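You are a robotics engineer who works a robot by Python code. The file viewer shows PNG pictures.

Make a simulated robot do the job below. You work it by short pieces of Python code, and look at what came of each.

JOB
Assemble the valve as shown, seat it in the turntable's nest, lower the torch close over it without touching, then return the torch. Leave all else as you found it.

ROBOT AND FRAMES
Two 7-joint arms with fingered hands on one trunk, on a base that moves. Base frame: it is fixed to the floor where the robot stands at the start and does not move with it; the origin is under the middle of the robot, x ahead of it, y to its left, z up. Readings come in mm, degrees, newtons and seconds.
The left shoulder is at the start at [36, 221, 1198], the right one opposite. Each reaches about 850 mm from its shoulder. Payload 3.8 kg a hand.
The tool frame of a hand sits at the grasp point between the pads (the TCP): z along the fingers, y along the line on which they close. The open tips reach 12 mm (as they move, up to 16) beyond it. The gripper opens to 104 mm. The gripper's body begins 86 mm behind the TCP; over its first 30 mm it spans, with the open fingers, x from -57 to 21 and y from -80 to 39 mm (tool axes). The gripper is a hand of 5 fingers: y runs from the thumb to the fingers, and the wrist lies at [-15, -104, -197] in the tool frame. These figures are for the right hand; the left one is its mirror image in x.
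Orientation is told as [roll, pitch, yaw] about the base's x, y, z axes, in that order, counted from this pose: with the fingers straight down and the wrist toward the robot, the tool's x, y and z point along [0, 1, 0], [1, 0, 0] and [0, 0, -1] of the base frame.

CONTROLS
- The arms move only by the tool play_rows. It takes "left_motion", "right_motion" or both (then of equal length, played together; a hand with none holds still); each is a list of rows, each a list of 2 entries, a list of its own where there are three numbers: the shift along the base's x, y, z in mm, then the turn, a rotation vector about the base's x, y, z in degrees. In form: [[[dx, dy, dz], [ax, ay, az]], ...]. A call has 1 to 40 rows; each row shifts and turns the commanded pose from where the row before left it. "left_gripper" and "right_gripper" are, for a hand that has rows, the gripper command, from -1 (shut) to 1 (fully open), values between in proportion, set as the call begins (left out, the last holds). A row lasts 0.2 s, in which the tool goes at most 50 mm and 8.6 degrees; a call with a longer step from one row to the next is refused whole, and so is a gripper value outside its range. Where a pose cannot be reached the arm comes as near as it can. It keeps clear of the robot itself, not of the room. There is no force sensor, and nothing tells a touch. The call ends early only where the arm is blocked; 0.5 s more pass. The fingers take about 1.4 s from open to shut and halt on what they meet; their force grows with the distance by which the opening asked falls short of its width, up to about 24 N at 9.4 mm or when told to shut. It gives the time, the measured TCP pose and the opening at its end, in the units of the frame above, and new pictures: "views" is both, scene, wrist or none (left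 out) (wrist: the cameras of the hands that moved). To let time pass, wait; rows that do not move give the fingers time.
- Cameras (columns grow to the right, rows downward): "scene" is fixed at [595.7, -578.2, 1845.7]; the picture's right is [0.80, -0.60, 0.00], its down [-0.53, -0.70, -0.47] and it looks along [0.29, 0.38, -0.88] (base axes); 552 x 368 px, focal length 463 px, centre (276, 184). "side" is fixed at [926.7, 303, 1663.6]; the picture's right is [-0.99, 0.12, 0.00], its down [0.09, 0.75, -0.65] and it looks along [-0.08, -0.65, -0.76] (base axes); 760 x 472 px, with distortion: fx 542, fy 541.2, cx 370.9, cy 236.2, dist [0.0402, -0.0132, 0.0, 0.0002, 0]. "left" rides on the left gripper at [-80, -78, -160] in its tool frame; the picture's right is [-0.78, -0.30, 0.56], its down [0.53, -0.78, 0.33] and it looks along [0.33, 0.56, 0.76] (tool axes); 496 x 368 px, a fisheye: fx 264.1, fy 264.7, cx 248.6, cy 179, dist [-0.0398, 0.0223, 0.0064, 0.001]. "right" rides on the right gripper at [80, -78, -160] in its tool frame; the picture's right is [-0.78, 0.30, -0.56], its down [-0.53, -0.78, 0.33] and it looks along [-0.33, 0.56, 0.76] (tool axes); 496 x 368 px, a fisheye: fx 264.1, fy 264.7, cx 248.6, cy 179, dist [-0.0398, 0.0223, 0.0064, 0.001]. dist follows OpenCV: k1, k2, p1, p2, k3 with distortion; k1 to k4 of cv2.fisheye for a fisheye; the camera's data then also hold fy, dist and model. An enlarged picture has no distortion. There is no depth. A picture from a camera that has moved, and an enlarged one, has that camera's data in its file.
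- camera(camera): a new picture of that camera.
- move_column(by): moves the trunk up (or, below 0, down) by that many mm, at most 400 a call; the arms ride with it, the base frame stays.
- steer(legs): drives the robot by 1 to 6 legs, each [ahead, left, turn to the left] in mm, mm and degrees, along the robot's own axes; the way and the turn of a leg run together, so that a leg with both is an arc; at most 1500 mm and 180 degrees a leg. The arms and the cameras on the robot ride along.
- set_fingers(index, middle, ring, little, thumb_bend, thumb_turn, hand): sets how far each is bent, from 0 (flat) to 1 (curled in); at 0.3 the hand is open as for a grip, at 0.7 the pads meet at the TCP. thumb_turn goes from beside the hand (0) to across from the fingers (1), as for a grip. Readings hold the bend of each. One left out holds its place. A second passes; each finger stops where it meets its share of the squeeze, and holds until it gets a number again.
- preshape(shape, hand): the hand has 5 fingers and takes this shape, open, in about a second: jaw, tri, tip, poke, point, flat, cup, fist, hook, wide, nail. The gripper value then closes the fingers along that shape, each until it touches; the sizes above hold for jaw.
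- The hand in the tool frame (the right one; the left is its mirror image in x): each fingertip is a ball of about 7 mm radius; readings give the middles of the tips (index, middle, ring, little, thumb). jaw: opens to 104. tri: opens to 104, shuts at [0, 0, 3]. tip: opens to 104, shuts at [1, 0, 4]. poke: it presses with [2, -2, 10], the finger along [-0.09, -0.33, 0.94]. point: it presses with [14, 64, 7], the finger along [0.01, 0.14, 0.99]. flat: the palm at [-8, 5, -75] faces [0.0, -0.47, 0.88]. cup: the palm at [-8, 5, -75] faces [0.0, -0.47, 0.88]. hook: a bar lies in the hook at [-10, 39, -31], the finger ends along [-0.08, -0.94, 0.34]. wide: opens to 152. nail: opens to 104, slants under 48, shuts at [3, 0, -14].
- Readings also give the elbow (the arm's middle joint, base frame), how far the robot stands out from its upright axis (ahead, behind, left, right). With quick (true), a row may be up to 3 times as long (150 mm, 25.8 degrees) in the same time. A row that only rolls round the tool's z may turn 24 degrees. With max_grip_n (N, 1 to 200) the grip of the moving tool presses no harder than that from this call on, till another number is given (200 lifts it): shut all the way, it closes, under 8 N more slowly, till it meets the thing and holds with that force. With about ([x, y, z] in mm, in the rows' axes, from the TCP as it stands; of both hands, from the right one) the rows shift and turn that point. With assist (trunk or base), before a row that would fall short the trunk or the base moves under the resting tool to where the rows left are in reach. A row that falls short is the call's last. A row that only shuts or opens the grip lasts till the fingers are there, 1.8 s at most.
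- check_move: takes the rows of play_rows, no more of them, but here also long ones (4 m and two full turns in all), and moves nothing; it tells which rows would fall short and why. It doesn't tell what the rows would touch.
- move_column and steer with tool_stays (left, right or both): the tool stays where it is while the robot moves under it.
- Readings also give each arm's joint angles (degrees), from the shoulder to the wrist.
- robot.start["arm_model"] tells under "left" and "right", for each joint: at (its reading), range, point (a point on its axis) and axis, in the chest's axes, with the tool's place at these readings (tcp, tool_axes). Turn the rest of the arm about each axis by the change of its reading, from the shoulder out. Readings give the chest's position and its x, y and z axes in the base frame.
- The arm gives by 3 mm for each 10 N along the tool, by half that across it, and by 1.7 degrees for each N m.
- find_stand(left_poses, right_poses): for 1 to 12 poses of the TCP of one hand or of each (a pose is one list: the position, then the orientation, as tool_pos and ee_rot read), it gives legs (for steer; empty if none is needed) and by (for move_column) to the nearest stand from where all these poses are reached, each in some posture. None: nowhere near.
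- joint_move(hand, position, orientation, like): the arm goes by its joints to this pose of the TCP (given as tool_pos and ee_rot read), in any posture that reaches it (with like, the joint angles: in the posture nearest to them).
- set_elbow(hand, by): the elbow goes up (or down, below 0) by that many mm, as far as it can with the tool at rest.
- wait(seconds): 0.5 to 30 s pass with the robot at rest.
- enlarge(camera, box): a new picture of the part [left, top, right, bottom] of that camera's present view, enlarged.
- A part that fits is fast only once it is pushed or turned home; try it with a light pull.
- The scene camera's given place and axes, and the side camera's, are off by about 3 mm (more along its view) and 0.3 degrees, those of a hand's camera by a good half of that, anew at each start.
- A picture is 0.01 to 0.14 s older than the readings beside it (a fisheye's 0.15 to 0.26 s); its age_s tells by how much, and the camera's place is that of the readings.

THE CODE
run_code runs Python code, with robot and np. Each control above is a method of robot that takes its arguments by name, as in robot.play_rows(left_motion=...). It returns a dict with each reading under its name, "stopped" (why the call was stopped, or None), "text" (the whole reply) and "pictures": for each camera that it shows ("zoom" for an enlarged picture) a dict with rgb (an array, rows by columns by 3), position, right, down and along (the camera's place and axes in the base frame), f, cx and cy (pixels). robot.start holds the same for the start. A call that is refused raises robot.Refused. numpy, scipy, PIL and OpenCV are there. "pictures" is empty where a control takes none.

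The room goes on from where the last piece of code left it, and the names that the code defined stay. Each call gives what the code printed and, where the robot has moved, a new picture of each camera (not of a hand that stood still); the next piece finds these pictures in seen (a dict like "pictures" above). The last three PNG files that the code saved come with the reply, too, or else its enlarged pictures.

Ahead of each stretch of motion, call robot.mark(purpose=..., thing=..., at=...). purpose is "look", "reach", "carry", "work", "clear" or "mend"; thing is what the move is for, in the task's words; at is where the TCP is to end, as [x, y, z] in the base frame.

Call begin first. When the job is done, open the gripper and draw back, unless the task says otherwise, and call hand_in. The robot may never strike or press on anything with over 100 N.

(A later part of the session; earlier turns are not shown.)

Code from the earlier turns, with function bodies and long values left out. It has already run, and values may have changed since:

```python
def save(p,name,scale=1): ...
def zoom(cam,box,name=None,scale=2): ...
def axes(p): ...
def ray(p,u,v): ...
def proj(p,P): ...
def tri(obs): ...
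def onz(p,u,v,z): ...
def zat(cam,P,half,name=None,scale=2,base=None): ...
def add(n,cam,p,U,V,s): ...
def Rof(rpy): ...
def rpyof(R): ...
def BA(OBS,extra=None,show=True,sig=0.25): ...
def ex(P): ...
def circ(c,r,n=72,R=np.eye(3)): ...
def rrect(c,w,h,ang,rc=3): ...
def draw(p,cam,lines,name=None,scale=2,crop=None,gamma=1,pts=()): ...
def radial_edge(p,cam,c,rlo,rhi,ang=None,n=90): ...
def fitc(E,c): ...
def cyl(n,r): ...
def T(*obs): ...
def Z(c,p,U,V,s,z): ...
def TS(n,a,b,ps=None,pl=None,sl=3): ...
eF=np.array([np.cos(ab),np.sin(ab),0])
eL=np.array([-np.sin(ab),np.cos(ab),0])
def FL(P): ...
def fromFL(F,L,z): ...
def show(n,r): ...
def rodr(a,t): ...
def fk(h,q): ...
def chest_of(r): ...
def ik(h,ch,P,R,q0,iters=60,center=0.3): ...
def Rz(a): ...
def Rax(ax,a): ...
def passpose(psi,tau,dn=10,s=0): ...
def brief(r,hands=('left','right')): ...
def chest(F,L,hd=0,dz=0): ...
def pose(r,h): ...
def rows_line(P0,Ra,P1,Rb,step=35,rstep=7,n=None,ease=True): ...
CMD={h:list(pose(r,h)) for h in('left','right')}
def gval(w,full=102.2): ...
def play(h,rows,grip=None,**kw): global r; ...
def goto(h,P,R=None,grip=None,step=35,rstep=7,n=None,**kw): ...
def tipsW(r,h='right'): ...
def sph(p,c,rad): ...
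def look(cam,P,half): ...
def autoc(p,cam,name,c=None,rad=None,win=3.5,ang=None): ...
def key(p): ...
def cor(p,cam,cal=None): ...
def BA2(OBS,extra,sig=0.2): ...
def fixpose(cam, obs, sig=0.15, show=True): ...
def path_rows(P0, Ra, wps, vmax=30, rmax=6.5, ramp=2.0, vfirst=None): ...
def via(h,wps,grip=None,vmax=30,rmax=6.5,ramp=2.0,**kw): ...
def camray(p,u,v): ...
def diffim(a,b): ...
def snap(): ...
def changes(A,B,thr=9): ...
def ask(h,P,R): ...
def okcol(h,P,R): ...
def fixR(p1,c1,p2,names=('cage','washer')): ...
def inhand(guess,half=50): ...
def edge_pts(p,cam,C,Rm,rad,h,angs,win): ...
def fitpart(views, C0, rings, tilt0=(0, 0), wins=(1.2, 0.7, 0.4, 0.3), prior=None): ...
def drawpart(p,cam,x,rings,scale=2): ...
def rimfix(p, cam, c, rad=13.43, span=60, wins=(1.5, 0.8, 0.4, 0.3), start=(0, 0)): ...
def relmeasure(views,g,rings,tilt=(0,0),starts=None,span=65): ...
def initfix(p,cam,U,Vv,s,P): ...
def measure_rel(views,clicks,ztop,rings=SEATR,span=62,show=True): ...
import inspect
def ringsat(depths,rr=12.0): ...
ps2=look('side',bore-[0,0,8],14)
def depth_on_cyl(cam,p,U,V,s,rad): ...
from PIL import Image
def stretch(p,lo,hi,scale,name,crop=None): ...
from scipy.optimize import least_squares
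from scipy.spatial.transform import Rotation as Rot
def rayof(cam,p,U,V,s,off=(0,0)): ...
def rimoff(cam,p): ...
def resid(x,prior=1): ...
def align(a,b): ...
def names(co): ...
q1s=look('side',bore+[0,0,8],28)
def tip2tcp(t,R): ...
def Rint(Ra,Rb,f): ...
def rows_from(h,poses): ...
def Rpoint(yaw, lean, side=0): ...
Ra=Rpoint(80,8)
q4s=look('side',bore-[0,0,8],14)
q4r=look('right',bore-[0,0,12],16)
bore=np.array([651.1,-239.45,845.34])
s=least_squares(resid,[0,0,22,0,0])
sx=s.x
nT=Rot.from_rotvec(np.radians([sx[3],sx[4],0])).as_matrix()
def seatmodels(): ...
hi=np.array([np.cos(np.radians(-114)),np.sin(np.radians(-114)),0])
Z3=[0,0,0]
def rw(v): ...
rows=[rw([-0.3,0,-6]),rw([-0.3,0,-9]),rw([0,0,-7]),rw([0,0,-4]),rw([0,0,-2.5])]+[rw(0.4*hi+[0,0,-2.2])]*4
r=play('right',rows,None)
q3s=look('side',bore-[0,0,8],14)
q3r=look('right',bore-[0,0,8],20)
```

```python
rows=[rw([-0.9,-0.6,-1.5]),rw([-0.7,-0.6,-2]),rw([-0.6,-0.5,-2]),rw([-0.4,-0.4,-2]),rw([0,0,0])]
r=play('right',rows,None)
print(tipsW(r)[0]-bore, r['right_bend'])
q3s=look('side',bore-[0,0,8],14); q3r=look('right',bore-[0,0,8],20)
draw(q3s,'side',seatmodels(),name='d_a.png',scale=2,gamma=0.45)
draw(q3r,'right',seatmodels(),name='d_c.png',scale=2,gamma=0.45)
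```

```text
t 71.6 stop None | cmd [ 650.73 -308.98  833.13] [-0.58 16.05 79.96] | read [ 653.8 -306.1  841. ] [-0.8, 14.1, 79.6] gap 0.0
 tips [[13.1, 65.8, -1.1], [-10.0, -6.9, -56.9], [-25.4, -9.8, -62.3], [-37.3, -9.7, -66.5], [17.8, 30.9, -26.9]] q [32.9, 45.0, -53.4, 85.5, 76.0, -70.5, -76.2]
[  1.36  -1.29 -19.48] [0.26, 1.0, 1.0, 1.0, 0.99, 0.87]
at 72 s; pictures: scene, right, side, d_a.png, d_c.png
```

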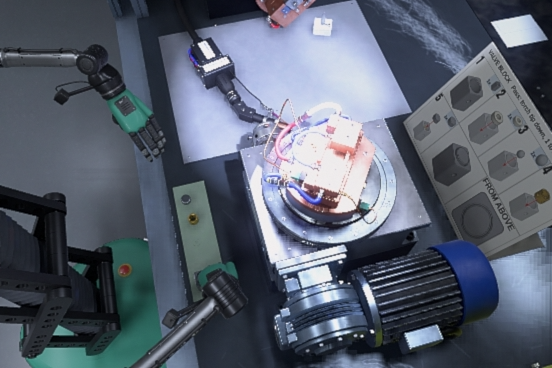

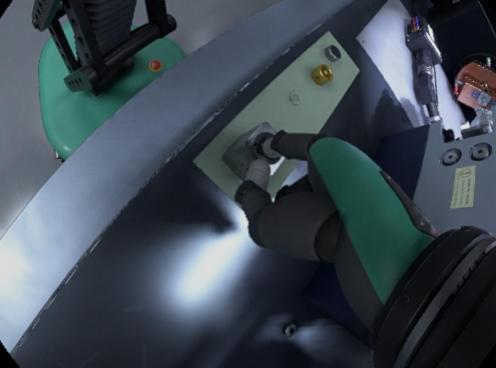

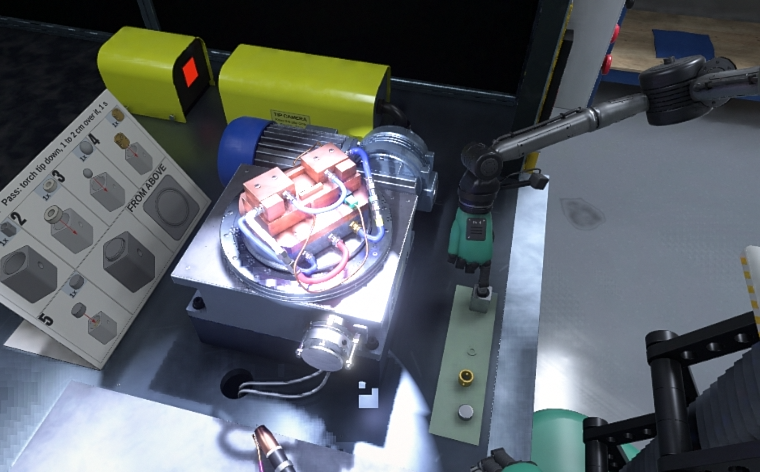

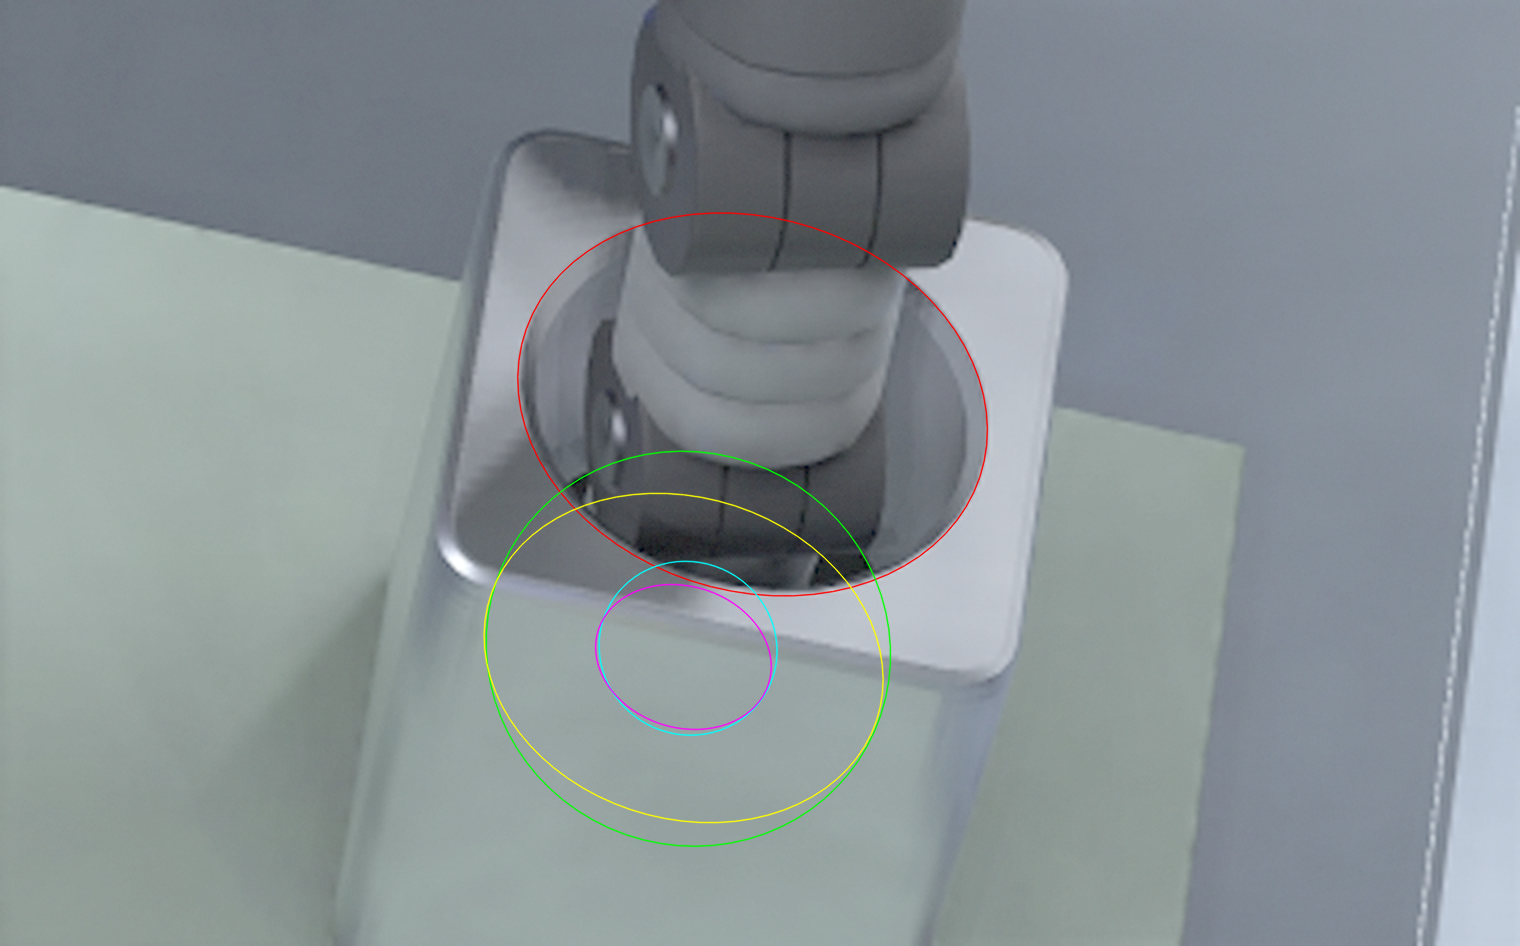

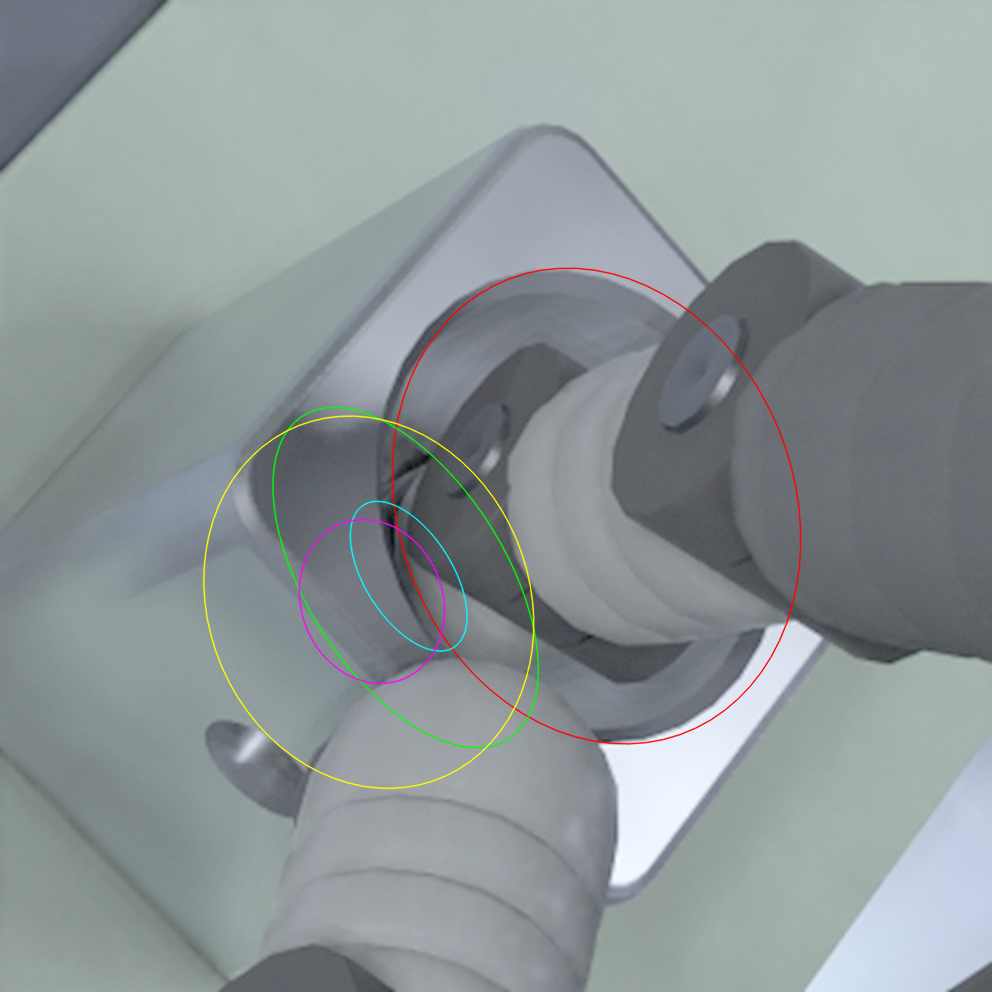

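```python
acc=[look('side',bore-[0,0,8],14) for i in range(5)]
pa=dict(acc[0]); pa['rgb']=np.mean([x['rgb'] for x in acc],0)
stretch(pa,0,90,4,'d_a.png',crop=(240,170,520,320))
stretch(q4s,0,90,4,'d_b.png',crop=(240,170,520,320))
pl=look('left',bore,25); stretch(pl,0,140,2,'d_c.png')
```

```text
at 72 s; pictures: d_a.png, d_b.png, d_c.png
```

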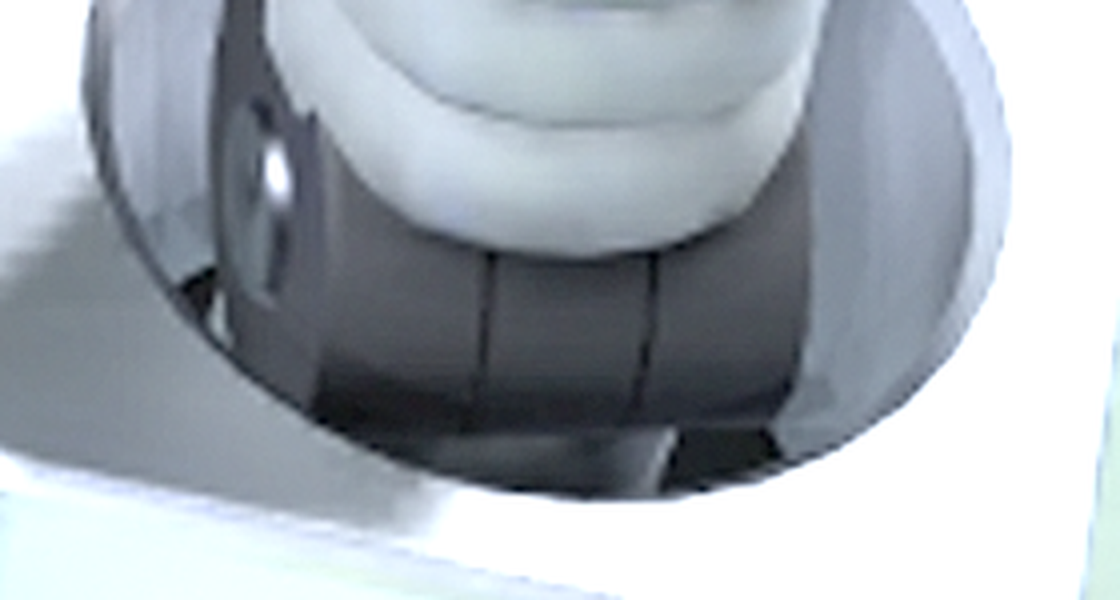

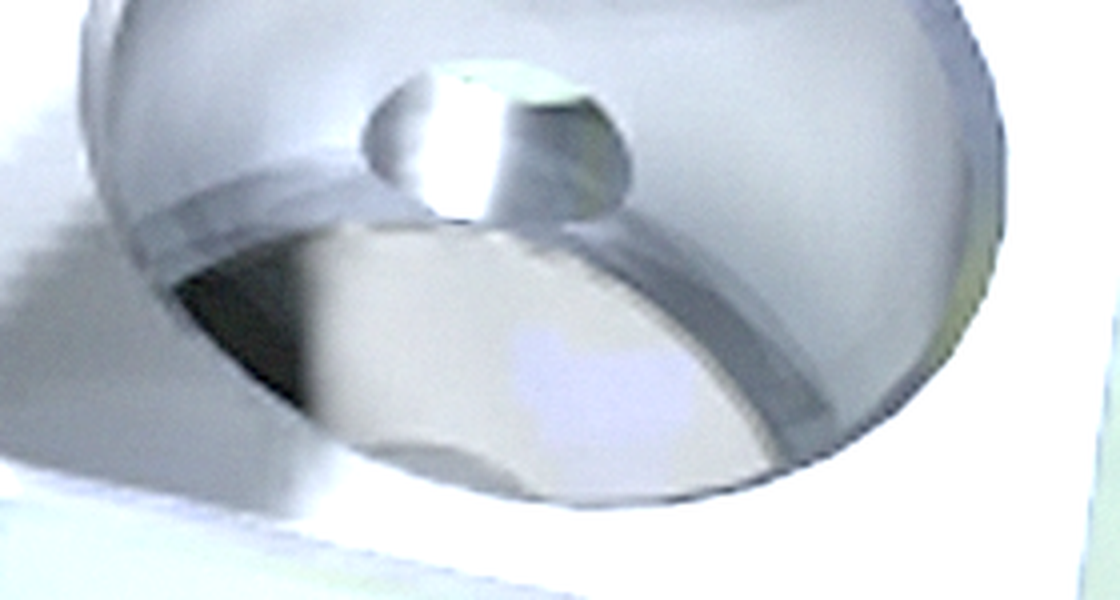

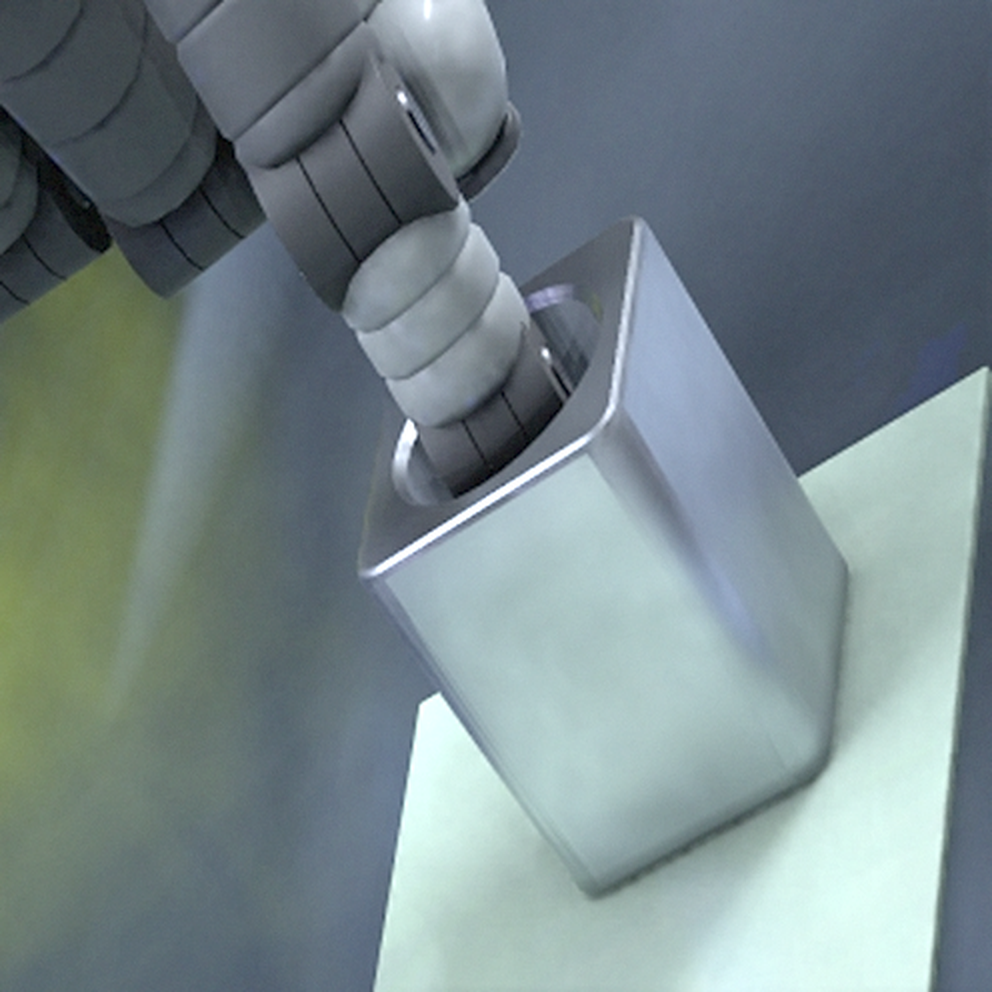

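```python
import cv2
def ortho(p,cam,C,z,half=16,res=30):
    n=int(2*half*res); g=(np.arange(n)-n/2)/res
    X,Y=np.meshgrid(g,-g)
    pc=cor(p,cam) if True else p
    Pw=np.stack([C[0]+X,C[1]+Y,np.full_like(X,z)],-1)
    d=Pw-np.array(pc['position']); zz=d@np.array(pc['along'])
    u=pc['cx']+pc['f']*(d@np.array(pc['right']))/zz; v=pc['cy']+pc['f']*(d@np.array(pc['down']))/zz
    return cv2.remap(p['rgb'].astype(np.float32),u.astype(np.float32),v.astype(np.float32),cv2.INTER_CUBIC)
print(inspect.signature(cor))
try:
    o1=ortho(ps2,'side',[652.36,-238.2],bore[2])
except Exception as e:
    print(e)
    def ortho(p,cam,C,z,half=16,res=30):
        n=int(2*half*res); g=(np.arange(n)-n/2)/res
        X,Y=np.meshgrid(g,-g); pc=cor(cam,p)
        Pw=np.stack([C[0]+X,C[1]+Y,np.full_like(X,z)],-1)
        d=Pw-np.array(pc['position']); zz=d@np.array(pc['along'])
        u=pc['cx']+pc['f']*(d@np.array(pc['right']))/zz; v=pc['cy']+pc['f']*(d@np.array(pc['down']))/zz
        return cv2.remap(p['rgb'].astype(np.float32),u.astype(np.float32),v.astype(np.float32),cv2.INTER_CUBIC)
o1=ortho(q1s,'side',[652.36,-238.2],bore[2]); o2=ortho(q4s,'side',[651.08,-239.43],bore[2])
st=lambda o:(np.clip((o-10)/130,0,1)**0.7*255).astype(np.uint8)
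mix=np.stack([st(o1)[...,1],st(o2)[...,1],st(o2)[...,1]],-1)
Image.fromarray(np.hstack([st(o1),st(o2)])).save('d_a.png'); Image.fromarray(mix).save('d_b.png')
```

```text
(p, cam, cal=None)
at 72 s; pictures: d_a.png, d_b.png
```

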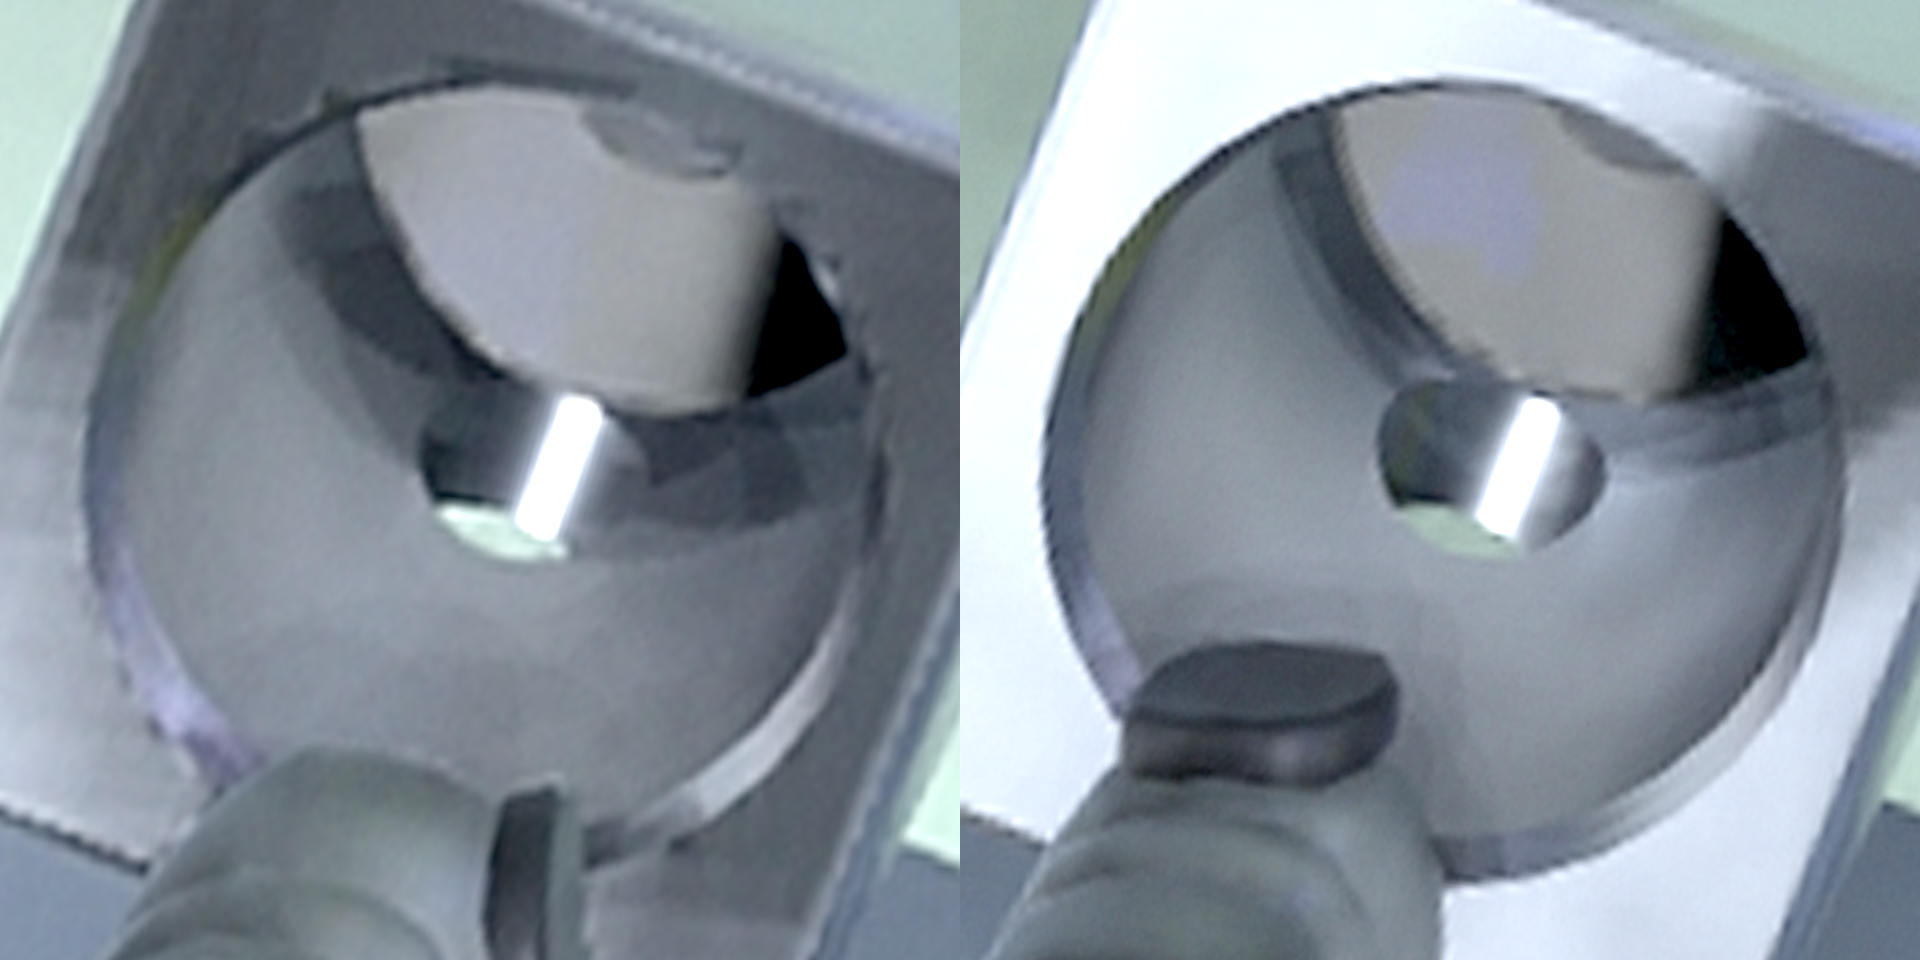

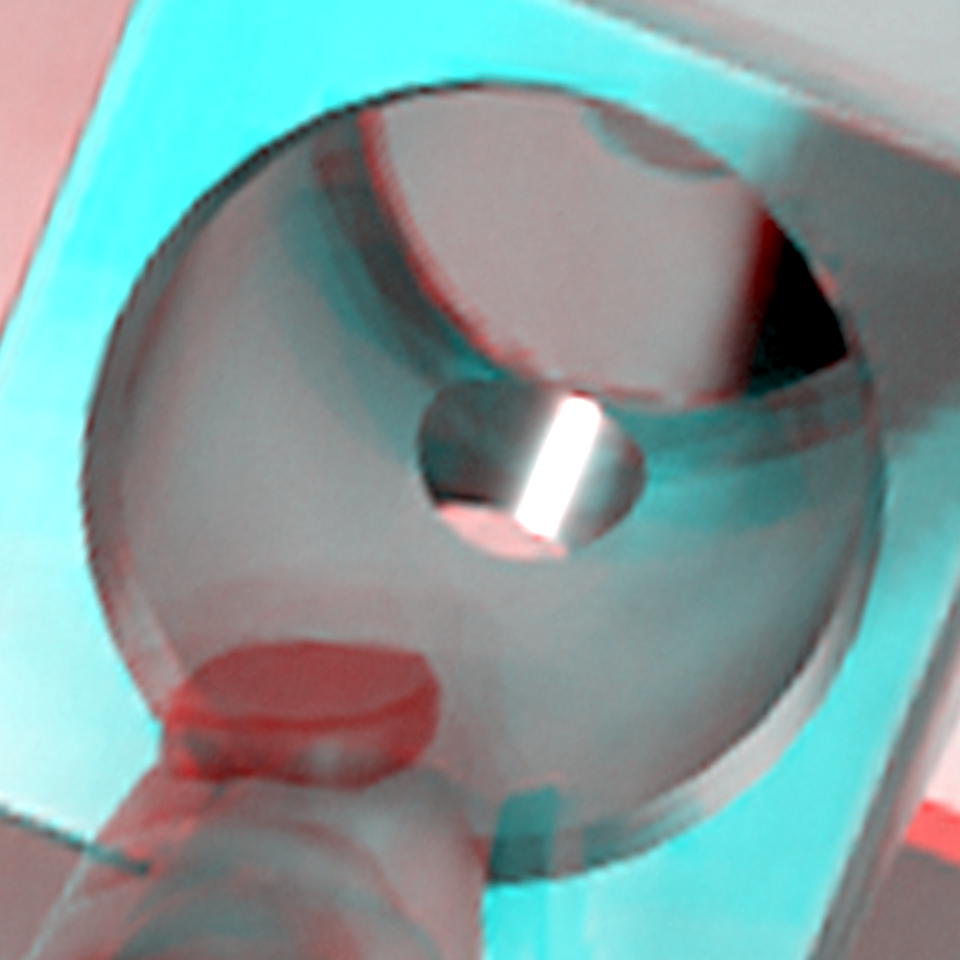

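```python
pe=np.array([-hi[1],hi[0],0])
rows=[rw(0.6*hi+[0,0,-2])]*4+[rw(2*pe),rw(1.5*pe),rw(-3.5*pe),rw(-3.5*pe),rw(3.5*pe),rw(3.5*pe),rw(-3.5*pe)]
r=play('right',rows,None)
print(tipsW(r)[0]-bore, r['right_bend'])
acc=[look('side',bore-[0,0,8],14) for i in range(4)]
pa=dict(acc[0]); pa['rgb']=np.mean([x['rgb'] for x in acc],0)
stretch(pa,0,90,4,'d_a.png',crop=(240,170,520,320))
draw(acc[0],'side',seatmodels(),name='d_b.png',scale=2,gamma=0.45)
```

```text
t 74.3 stop None | cmd [ 649.76 -311.17  825.13] [-0.58 16.05 79.96] | read [ 655.9 -303.7  840.2] [-1.0, 12.4, 79.4] gap 95.9
 tips [[14.4, 63.2, -1.6], [-10.0, -6.9, -56.9], [-25.4, -9.8, -62.3], [-37.3, -9.7, -66.5], [17.8, 30.9, -26.9]] q [32.5, 44.5, -52.7, 84.3, 77.5, -70.0, -77.8]
[  2.03  -0.64 -17.39] [0.29, 1.0, 1.0, 1.0, 0.99, 0.87]
at 74 s; pictures: scene, right, side, d_a.png, d_b.png
```

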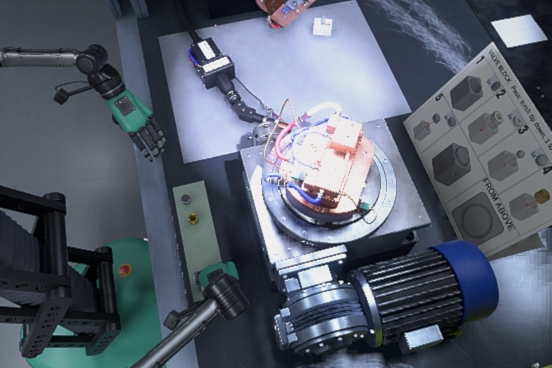

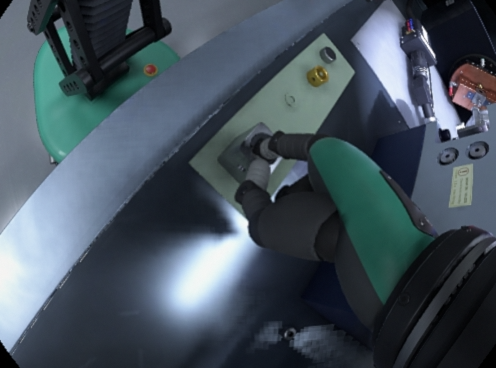

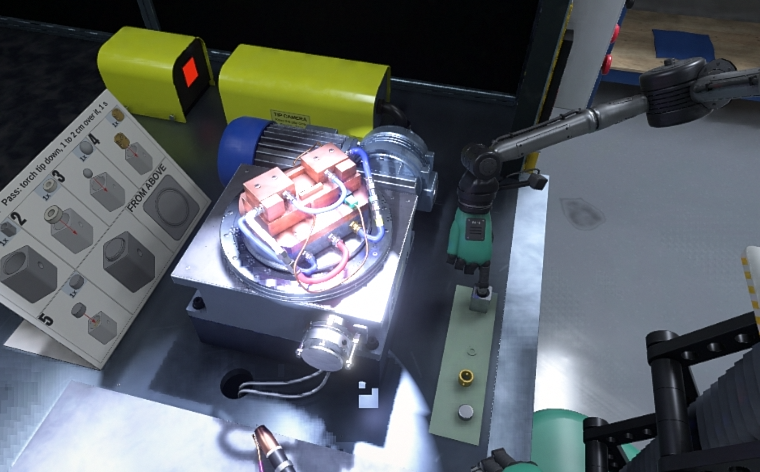

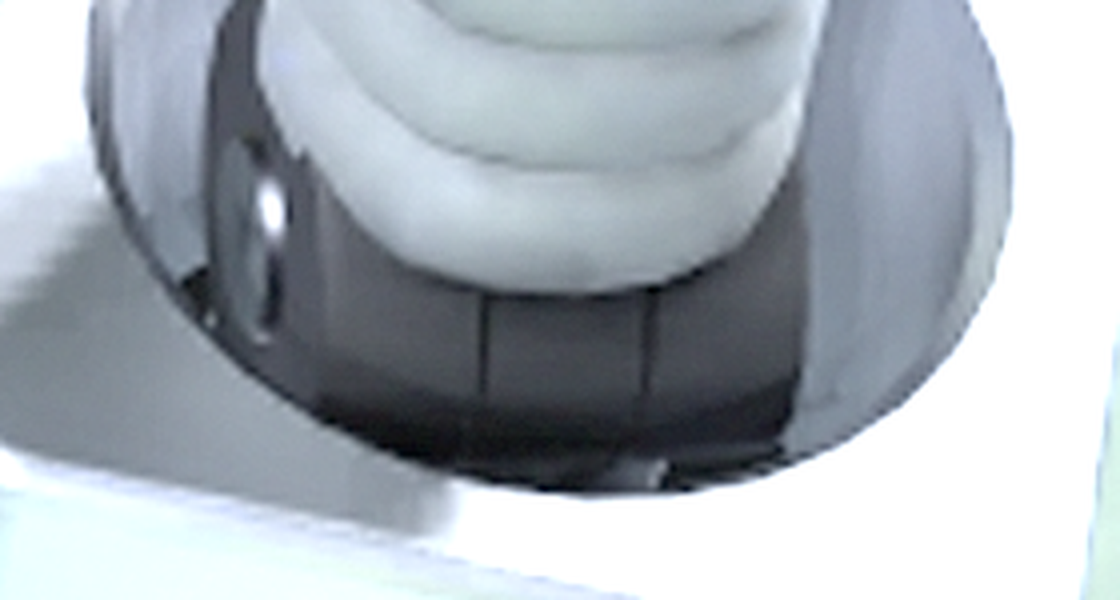

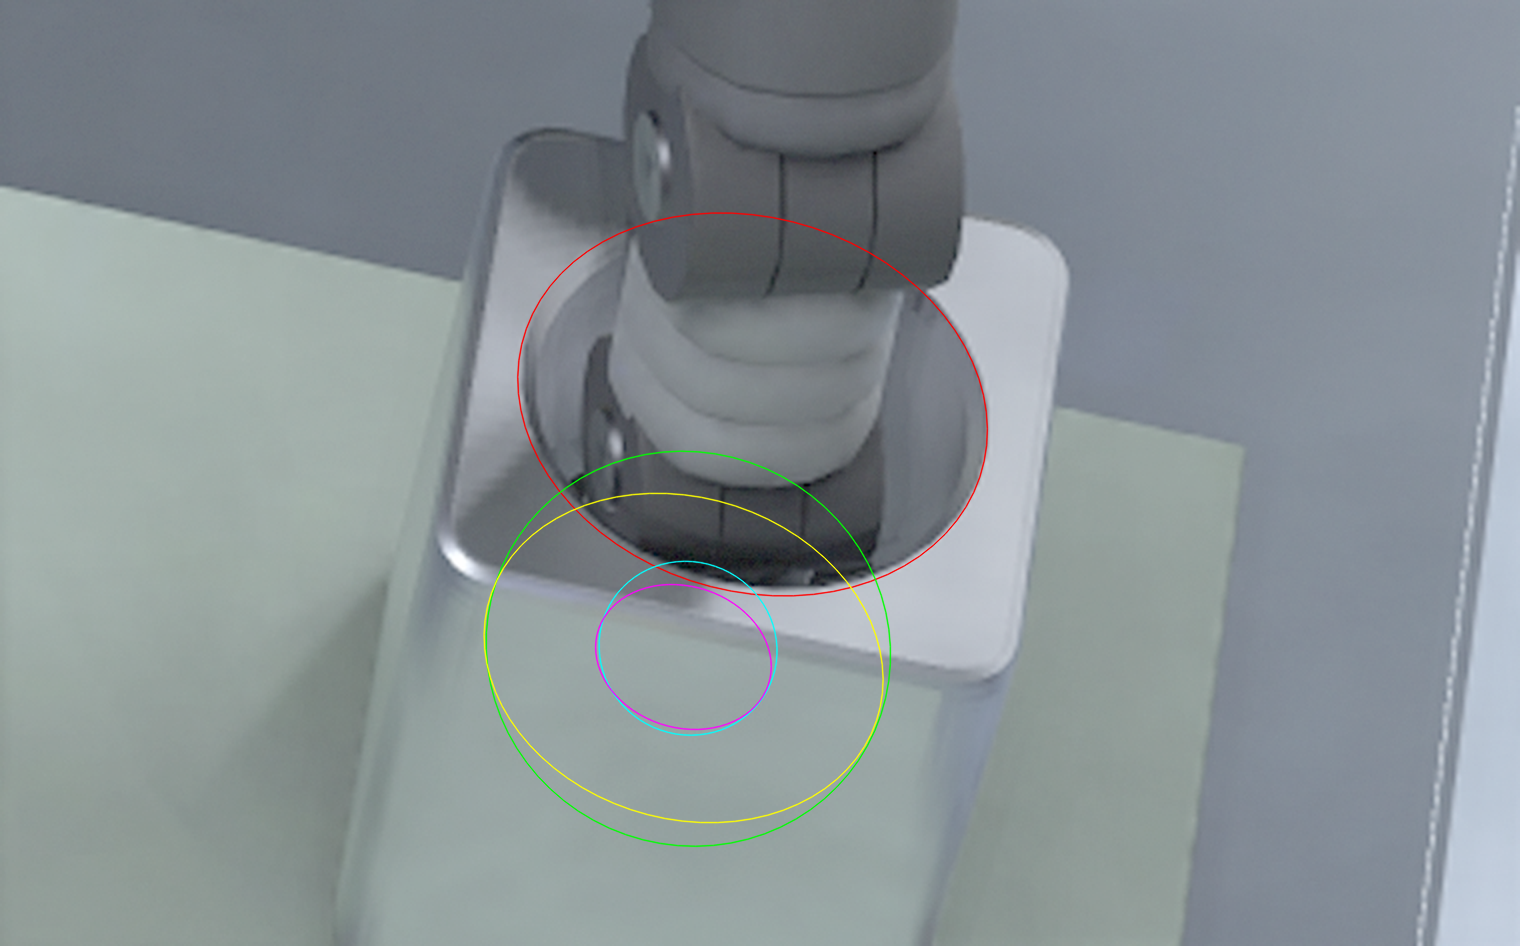

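```python
robot.mark(purpose='mend',thing='white seat',at=[654.6,-305.4,884])
tgt=tip2tcp(bore+[0,-1.5,22],Ra); c0=CMD['right'][0].copy()
mid=tip2tcp(bore+[0.3,-1.5,-16],Ra)
poses=[(c0+(mid-c0)*f,Ra) for f in (0.35,0.7,1)]+[(mid+(tgt-mid)*f,Ra) for f in (0.25,0.6,0.9,1)]
r=play('right',rows_from('right',poses),None)
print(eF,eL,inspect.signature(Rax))
eF3=np.array([eF[0],eF[1],0.]); eL3=np.array([eL[0],eL[1],0.]); UP=np.array([0,0,1.])
def Rroll(a,yaw=-21.96): return Rot.from_rotvec(np.radians(a)*np.array([np.cos(np.radians(yaw)),np.sin(np.radians(yaw)),0])).as_matrix()@Rof([0,0,yaw])
q=np.array(r['right_joint angles']); ch=chest_of(r)
for a_ in (58,40,20,0,-20,-40,-60,-70):
    P_=bore+[0,0,-14]
    out=ik('right',ch,P_,Rroll(a_),q); q=out[0]
    print(a_,np.round(q),round(out[1],2),round(out[2]),'elbow',np.round(FL(out[3][4])),ask('right',P_+[0,0,40],Rroll(a_))[:150])
q4s=look('side',bore-[0,0,8],14); q4r=look('right',bore-[0,0,12],16)
draw(q4s,'side',seatmodels(),name='d_a.png',scale=2,gamma=0.45)
draw(q4r,'right',seatmodels(),name='d_c.png',scale=2.5,gamma=0.45)
```

```text
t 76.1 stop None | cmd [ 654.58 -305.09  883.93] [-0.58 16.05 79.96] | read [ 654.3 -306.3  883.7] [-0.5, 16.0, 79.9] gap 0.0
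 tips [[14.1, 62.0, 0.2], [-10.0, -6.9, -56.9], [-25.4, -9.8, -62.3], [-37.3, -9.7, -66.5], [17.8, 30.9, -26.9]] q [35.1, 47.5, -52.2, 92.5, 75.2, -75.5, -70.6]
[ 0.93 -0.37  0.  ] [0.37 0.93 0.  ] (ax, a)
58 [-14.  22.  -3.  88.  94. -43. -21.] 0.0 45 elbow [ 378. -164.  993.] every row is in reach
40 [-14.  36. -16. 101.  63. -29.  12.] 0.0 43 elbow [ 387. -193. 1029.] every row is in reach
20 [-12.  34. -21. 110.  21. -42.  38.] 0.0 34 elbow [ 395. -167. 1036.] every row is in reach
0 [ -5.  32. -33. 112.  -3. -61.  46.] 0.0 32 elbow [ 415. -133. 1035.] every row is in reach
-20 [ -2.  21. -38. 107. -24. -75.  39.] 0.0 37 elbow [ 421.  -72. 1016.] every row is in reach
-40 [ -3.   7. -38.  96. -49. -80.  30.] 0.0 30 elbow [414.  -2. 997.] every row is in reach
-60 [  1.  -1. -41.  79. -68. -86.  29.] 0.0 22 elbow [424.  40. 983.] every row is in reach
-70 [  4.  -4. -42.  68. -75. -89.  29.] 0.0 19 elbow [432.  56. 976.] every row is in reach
at 76 s; pictures: scene, right, side, d_a.png, d_c.png
```

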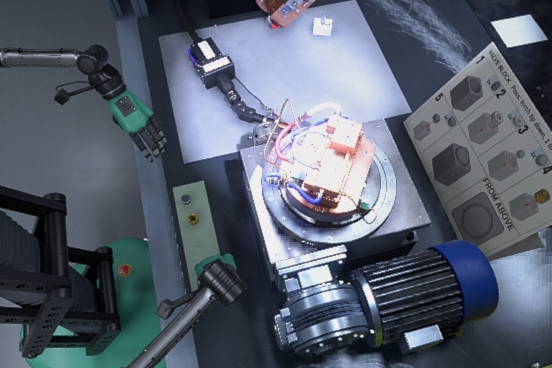

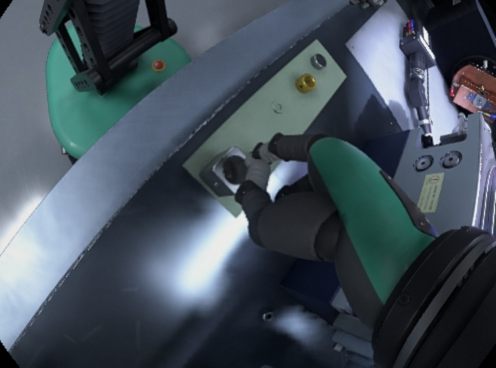

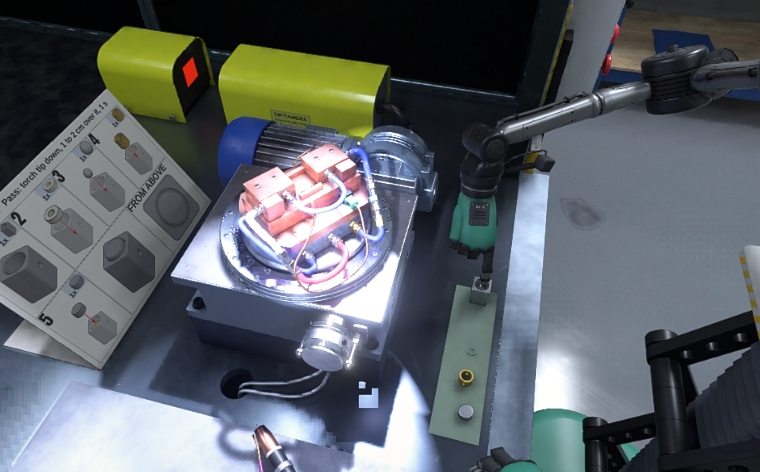

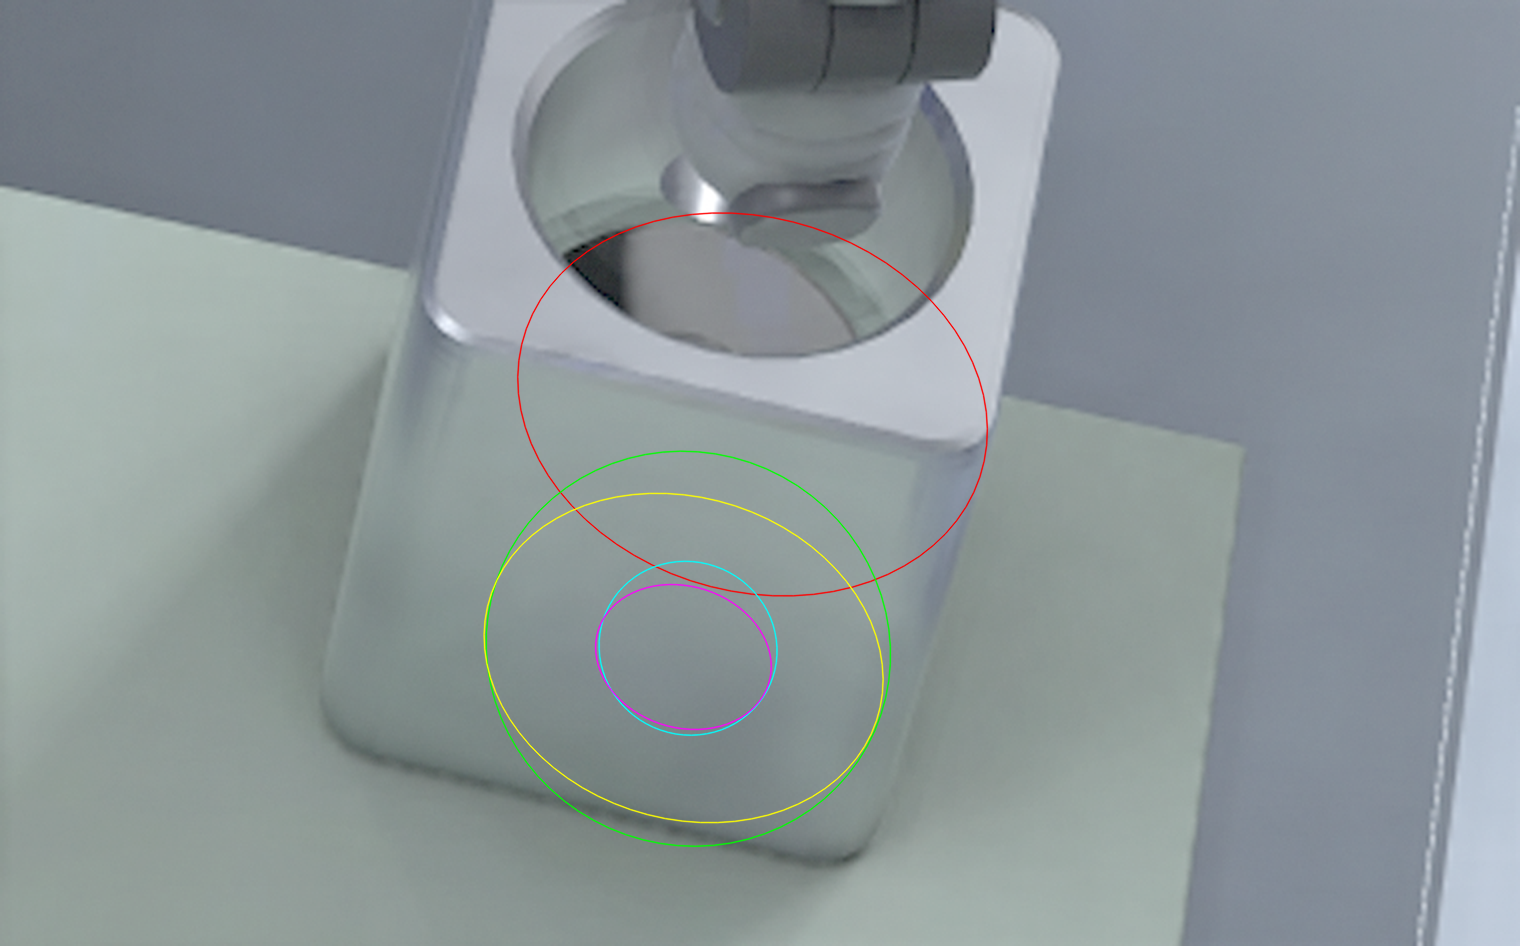

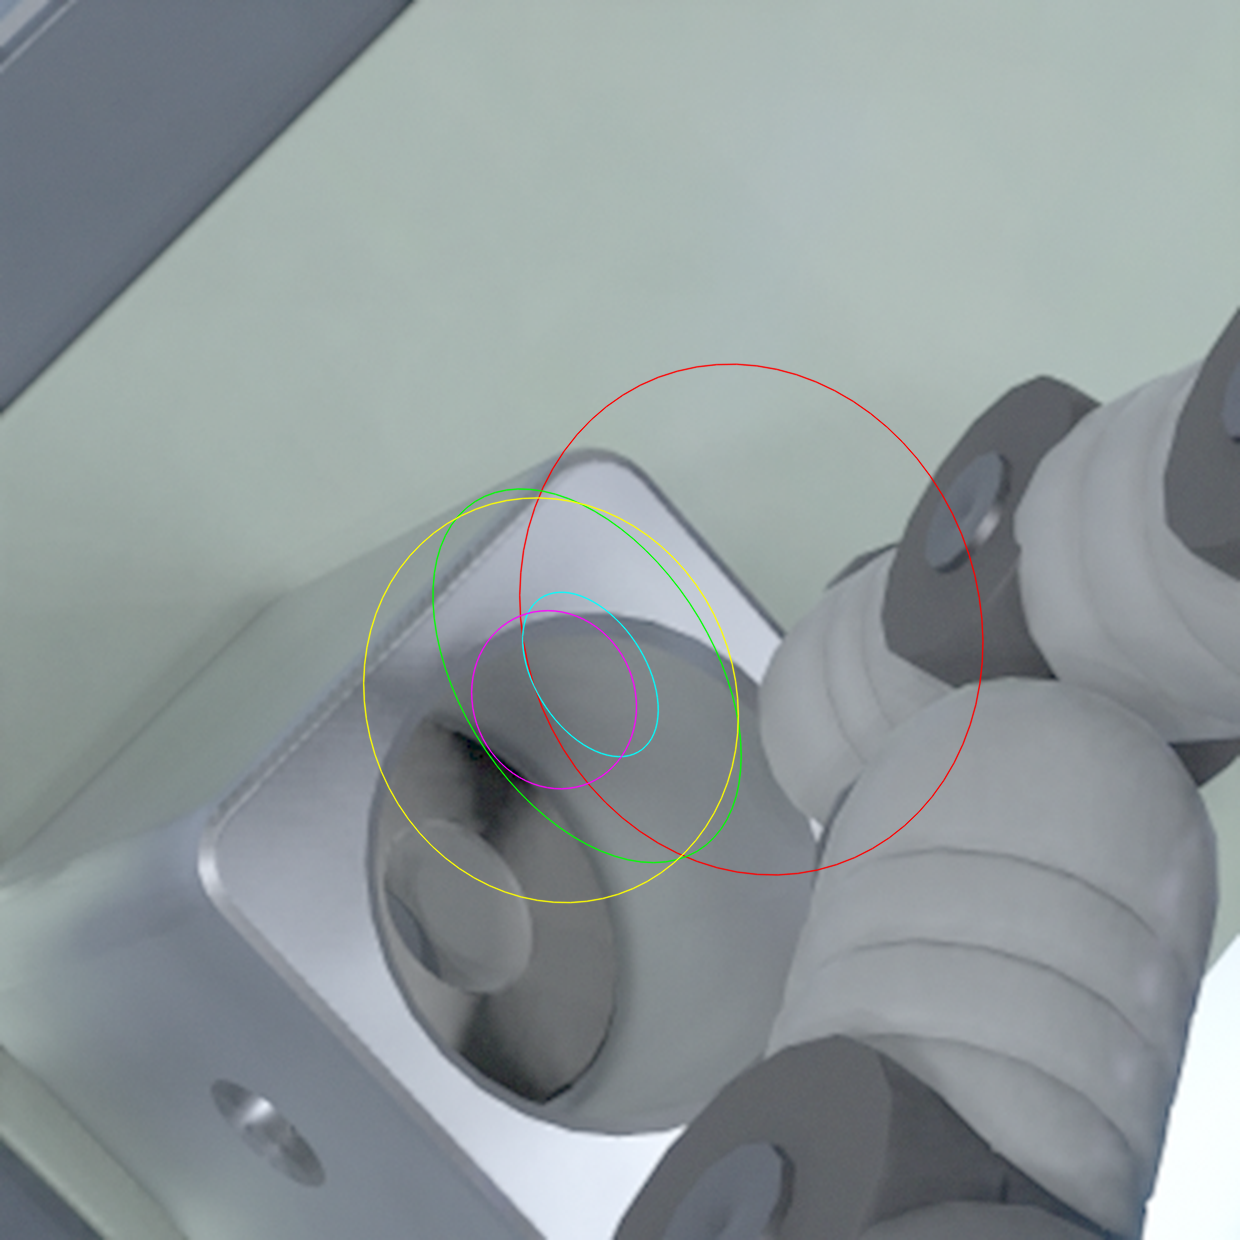

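```python
q5s=look('side',bore-[0,10,15],30); q5l=look('left',bore-[0,10,15],30); q5r=look('right',bore-[0,10,15],35)
```

```text
at 76 s; pictures: 432_zoom.png, 434_zoom.png, 436_zoom.png
```

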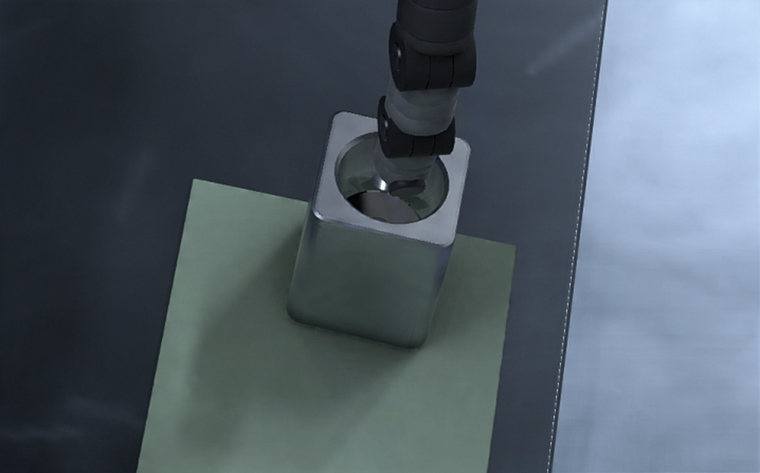

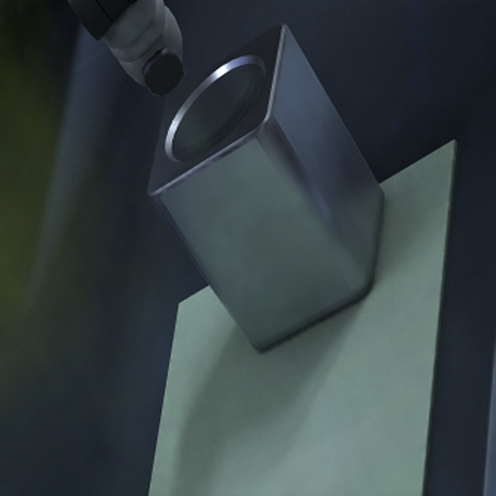

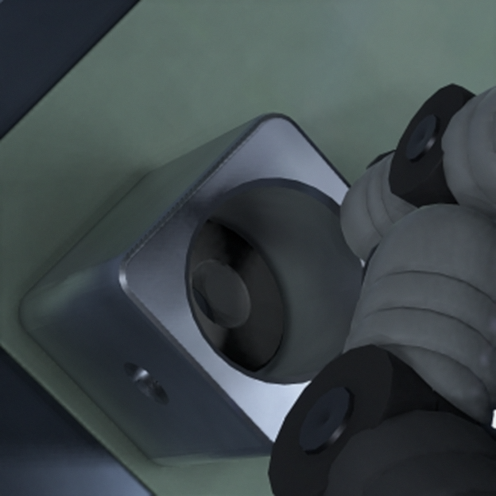

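```python
g0=np.array(Z('side',q5s,392,178,1,bore[2])); print(g0)
o=rimfix(q5s,'side',g0); print(o)
o2_=rimfix(q5r,'right',o[0]); print(o2_)
o3_=rimfix(q5l,'left',o[0]); print(o3_)
bore=np.array(o[0]); print(FL(bore))
def blocklines(C,yaw,h=43):
    Rb=Rz(yaw); a=np.linspace(0,np.pi/2,6); pts=[]
    for k,(sx_,sy_) in enumerate([(1,1),(-1,1),(-1,-1),(1,-1)]):
        for t in a+k*np.pi/2: pts.append([14*sx_+3*np.cos(t),14*sy_+3*np.sin(t),0])
    pts=np.array(pts+[pts[0]])@Rb.T
    return [C+pts-[0,0,0.5],C+pts-[0,0,h-0.5],circ(C,13.45)]
draw(q5s,'side',blocklines(bore,-21.5),name='d_a.png',scale=2,gamma=0.5)
draw(q5r,'right',blocklines(bore,-21.5),name='d_b.png',scale=2,gamma=0.5)
draw(q5l,'left',blocklines(bore,-21.5),name='d_c.png',scale=2,gamma=0.5)
```

```text
[ 647.38 -255.36  845.34]
(array([ 647.31, -255.56,  845.34]), np.float64(0.011687362309097797))
(array([ 648.  , -255.42,  845.34]), np.float64(0.016518955766867592))
(array([ 647.84, -256.23,  845.34]), np.float64(0.028226435192876684))
[695.92   5.05 845.34]
at 76 s; pictures: d_a.png, d_b.png, d_c.png
```

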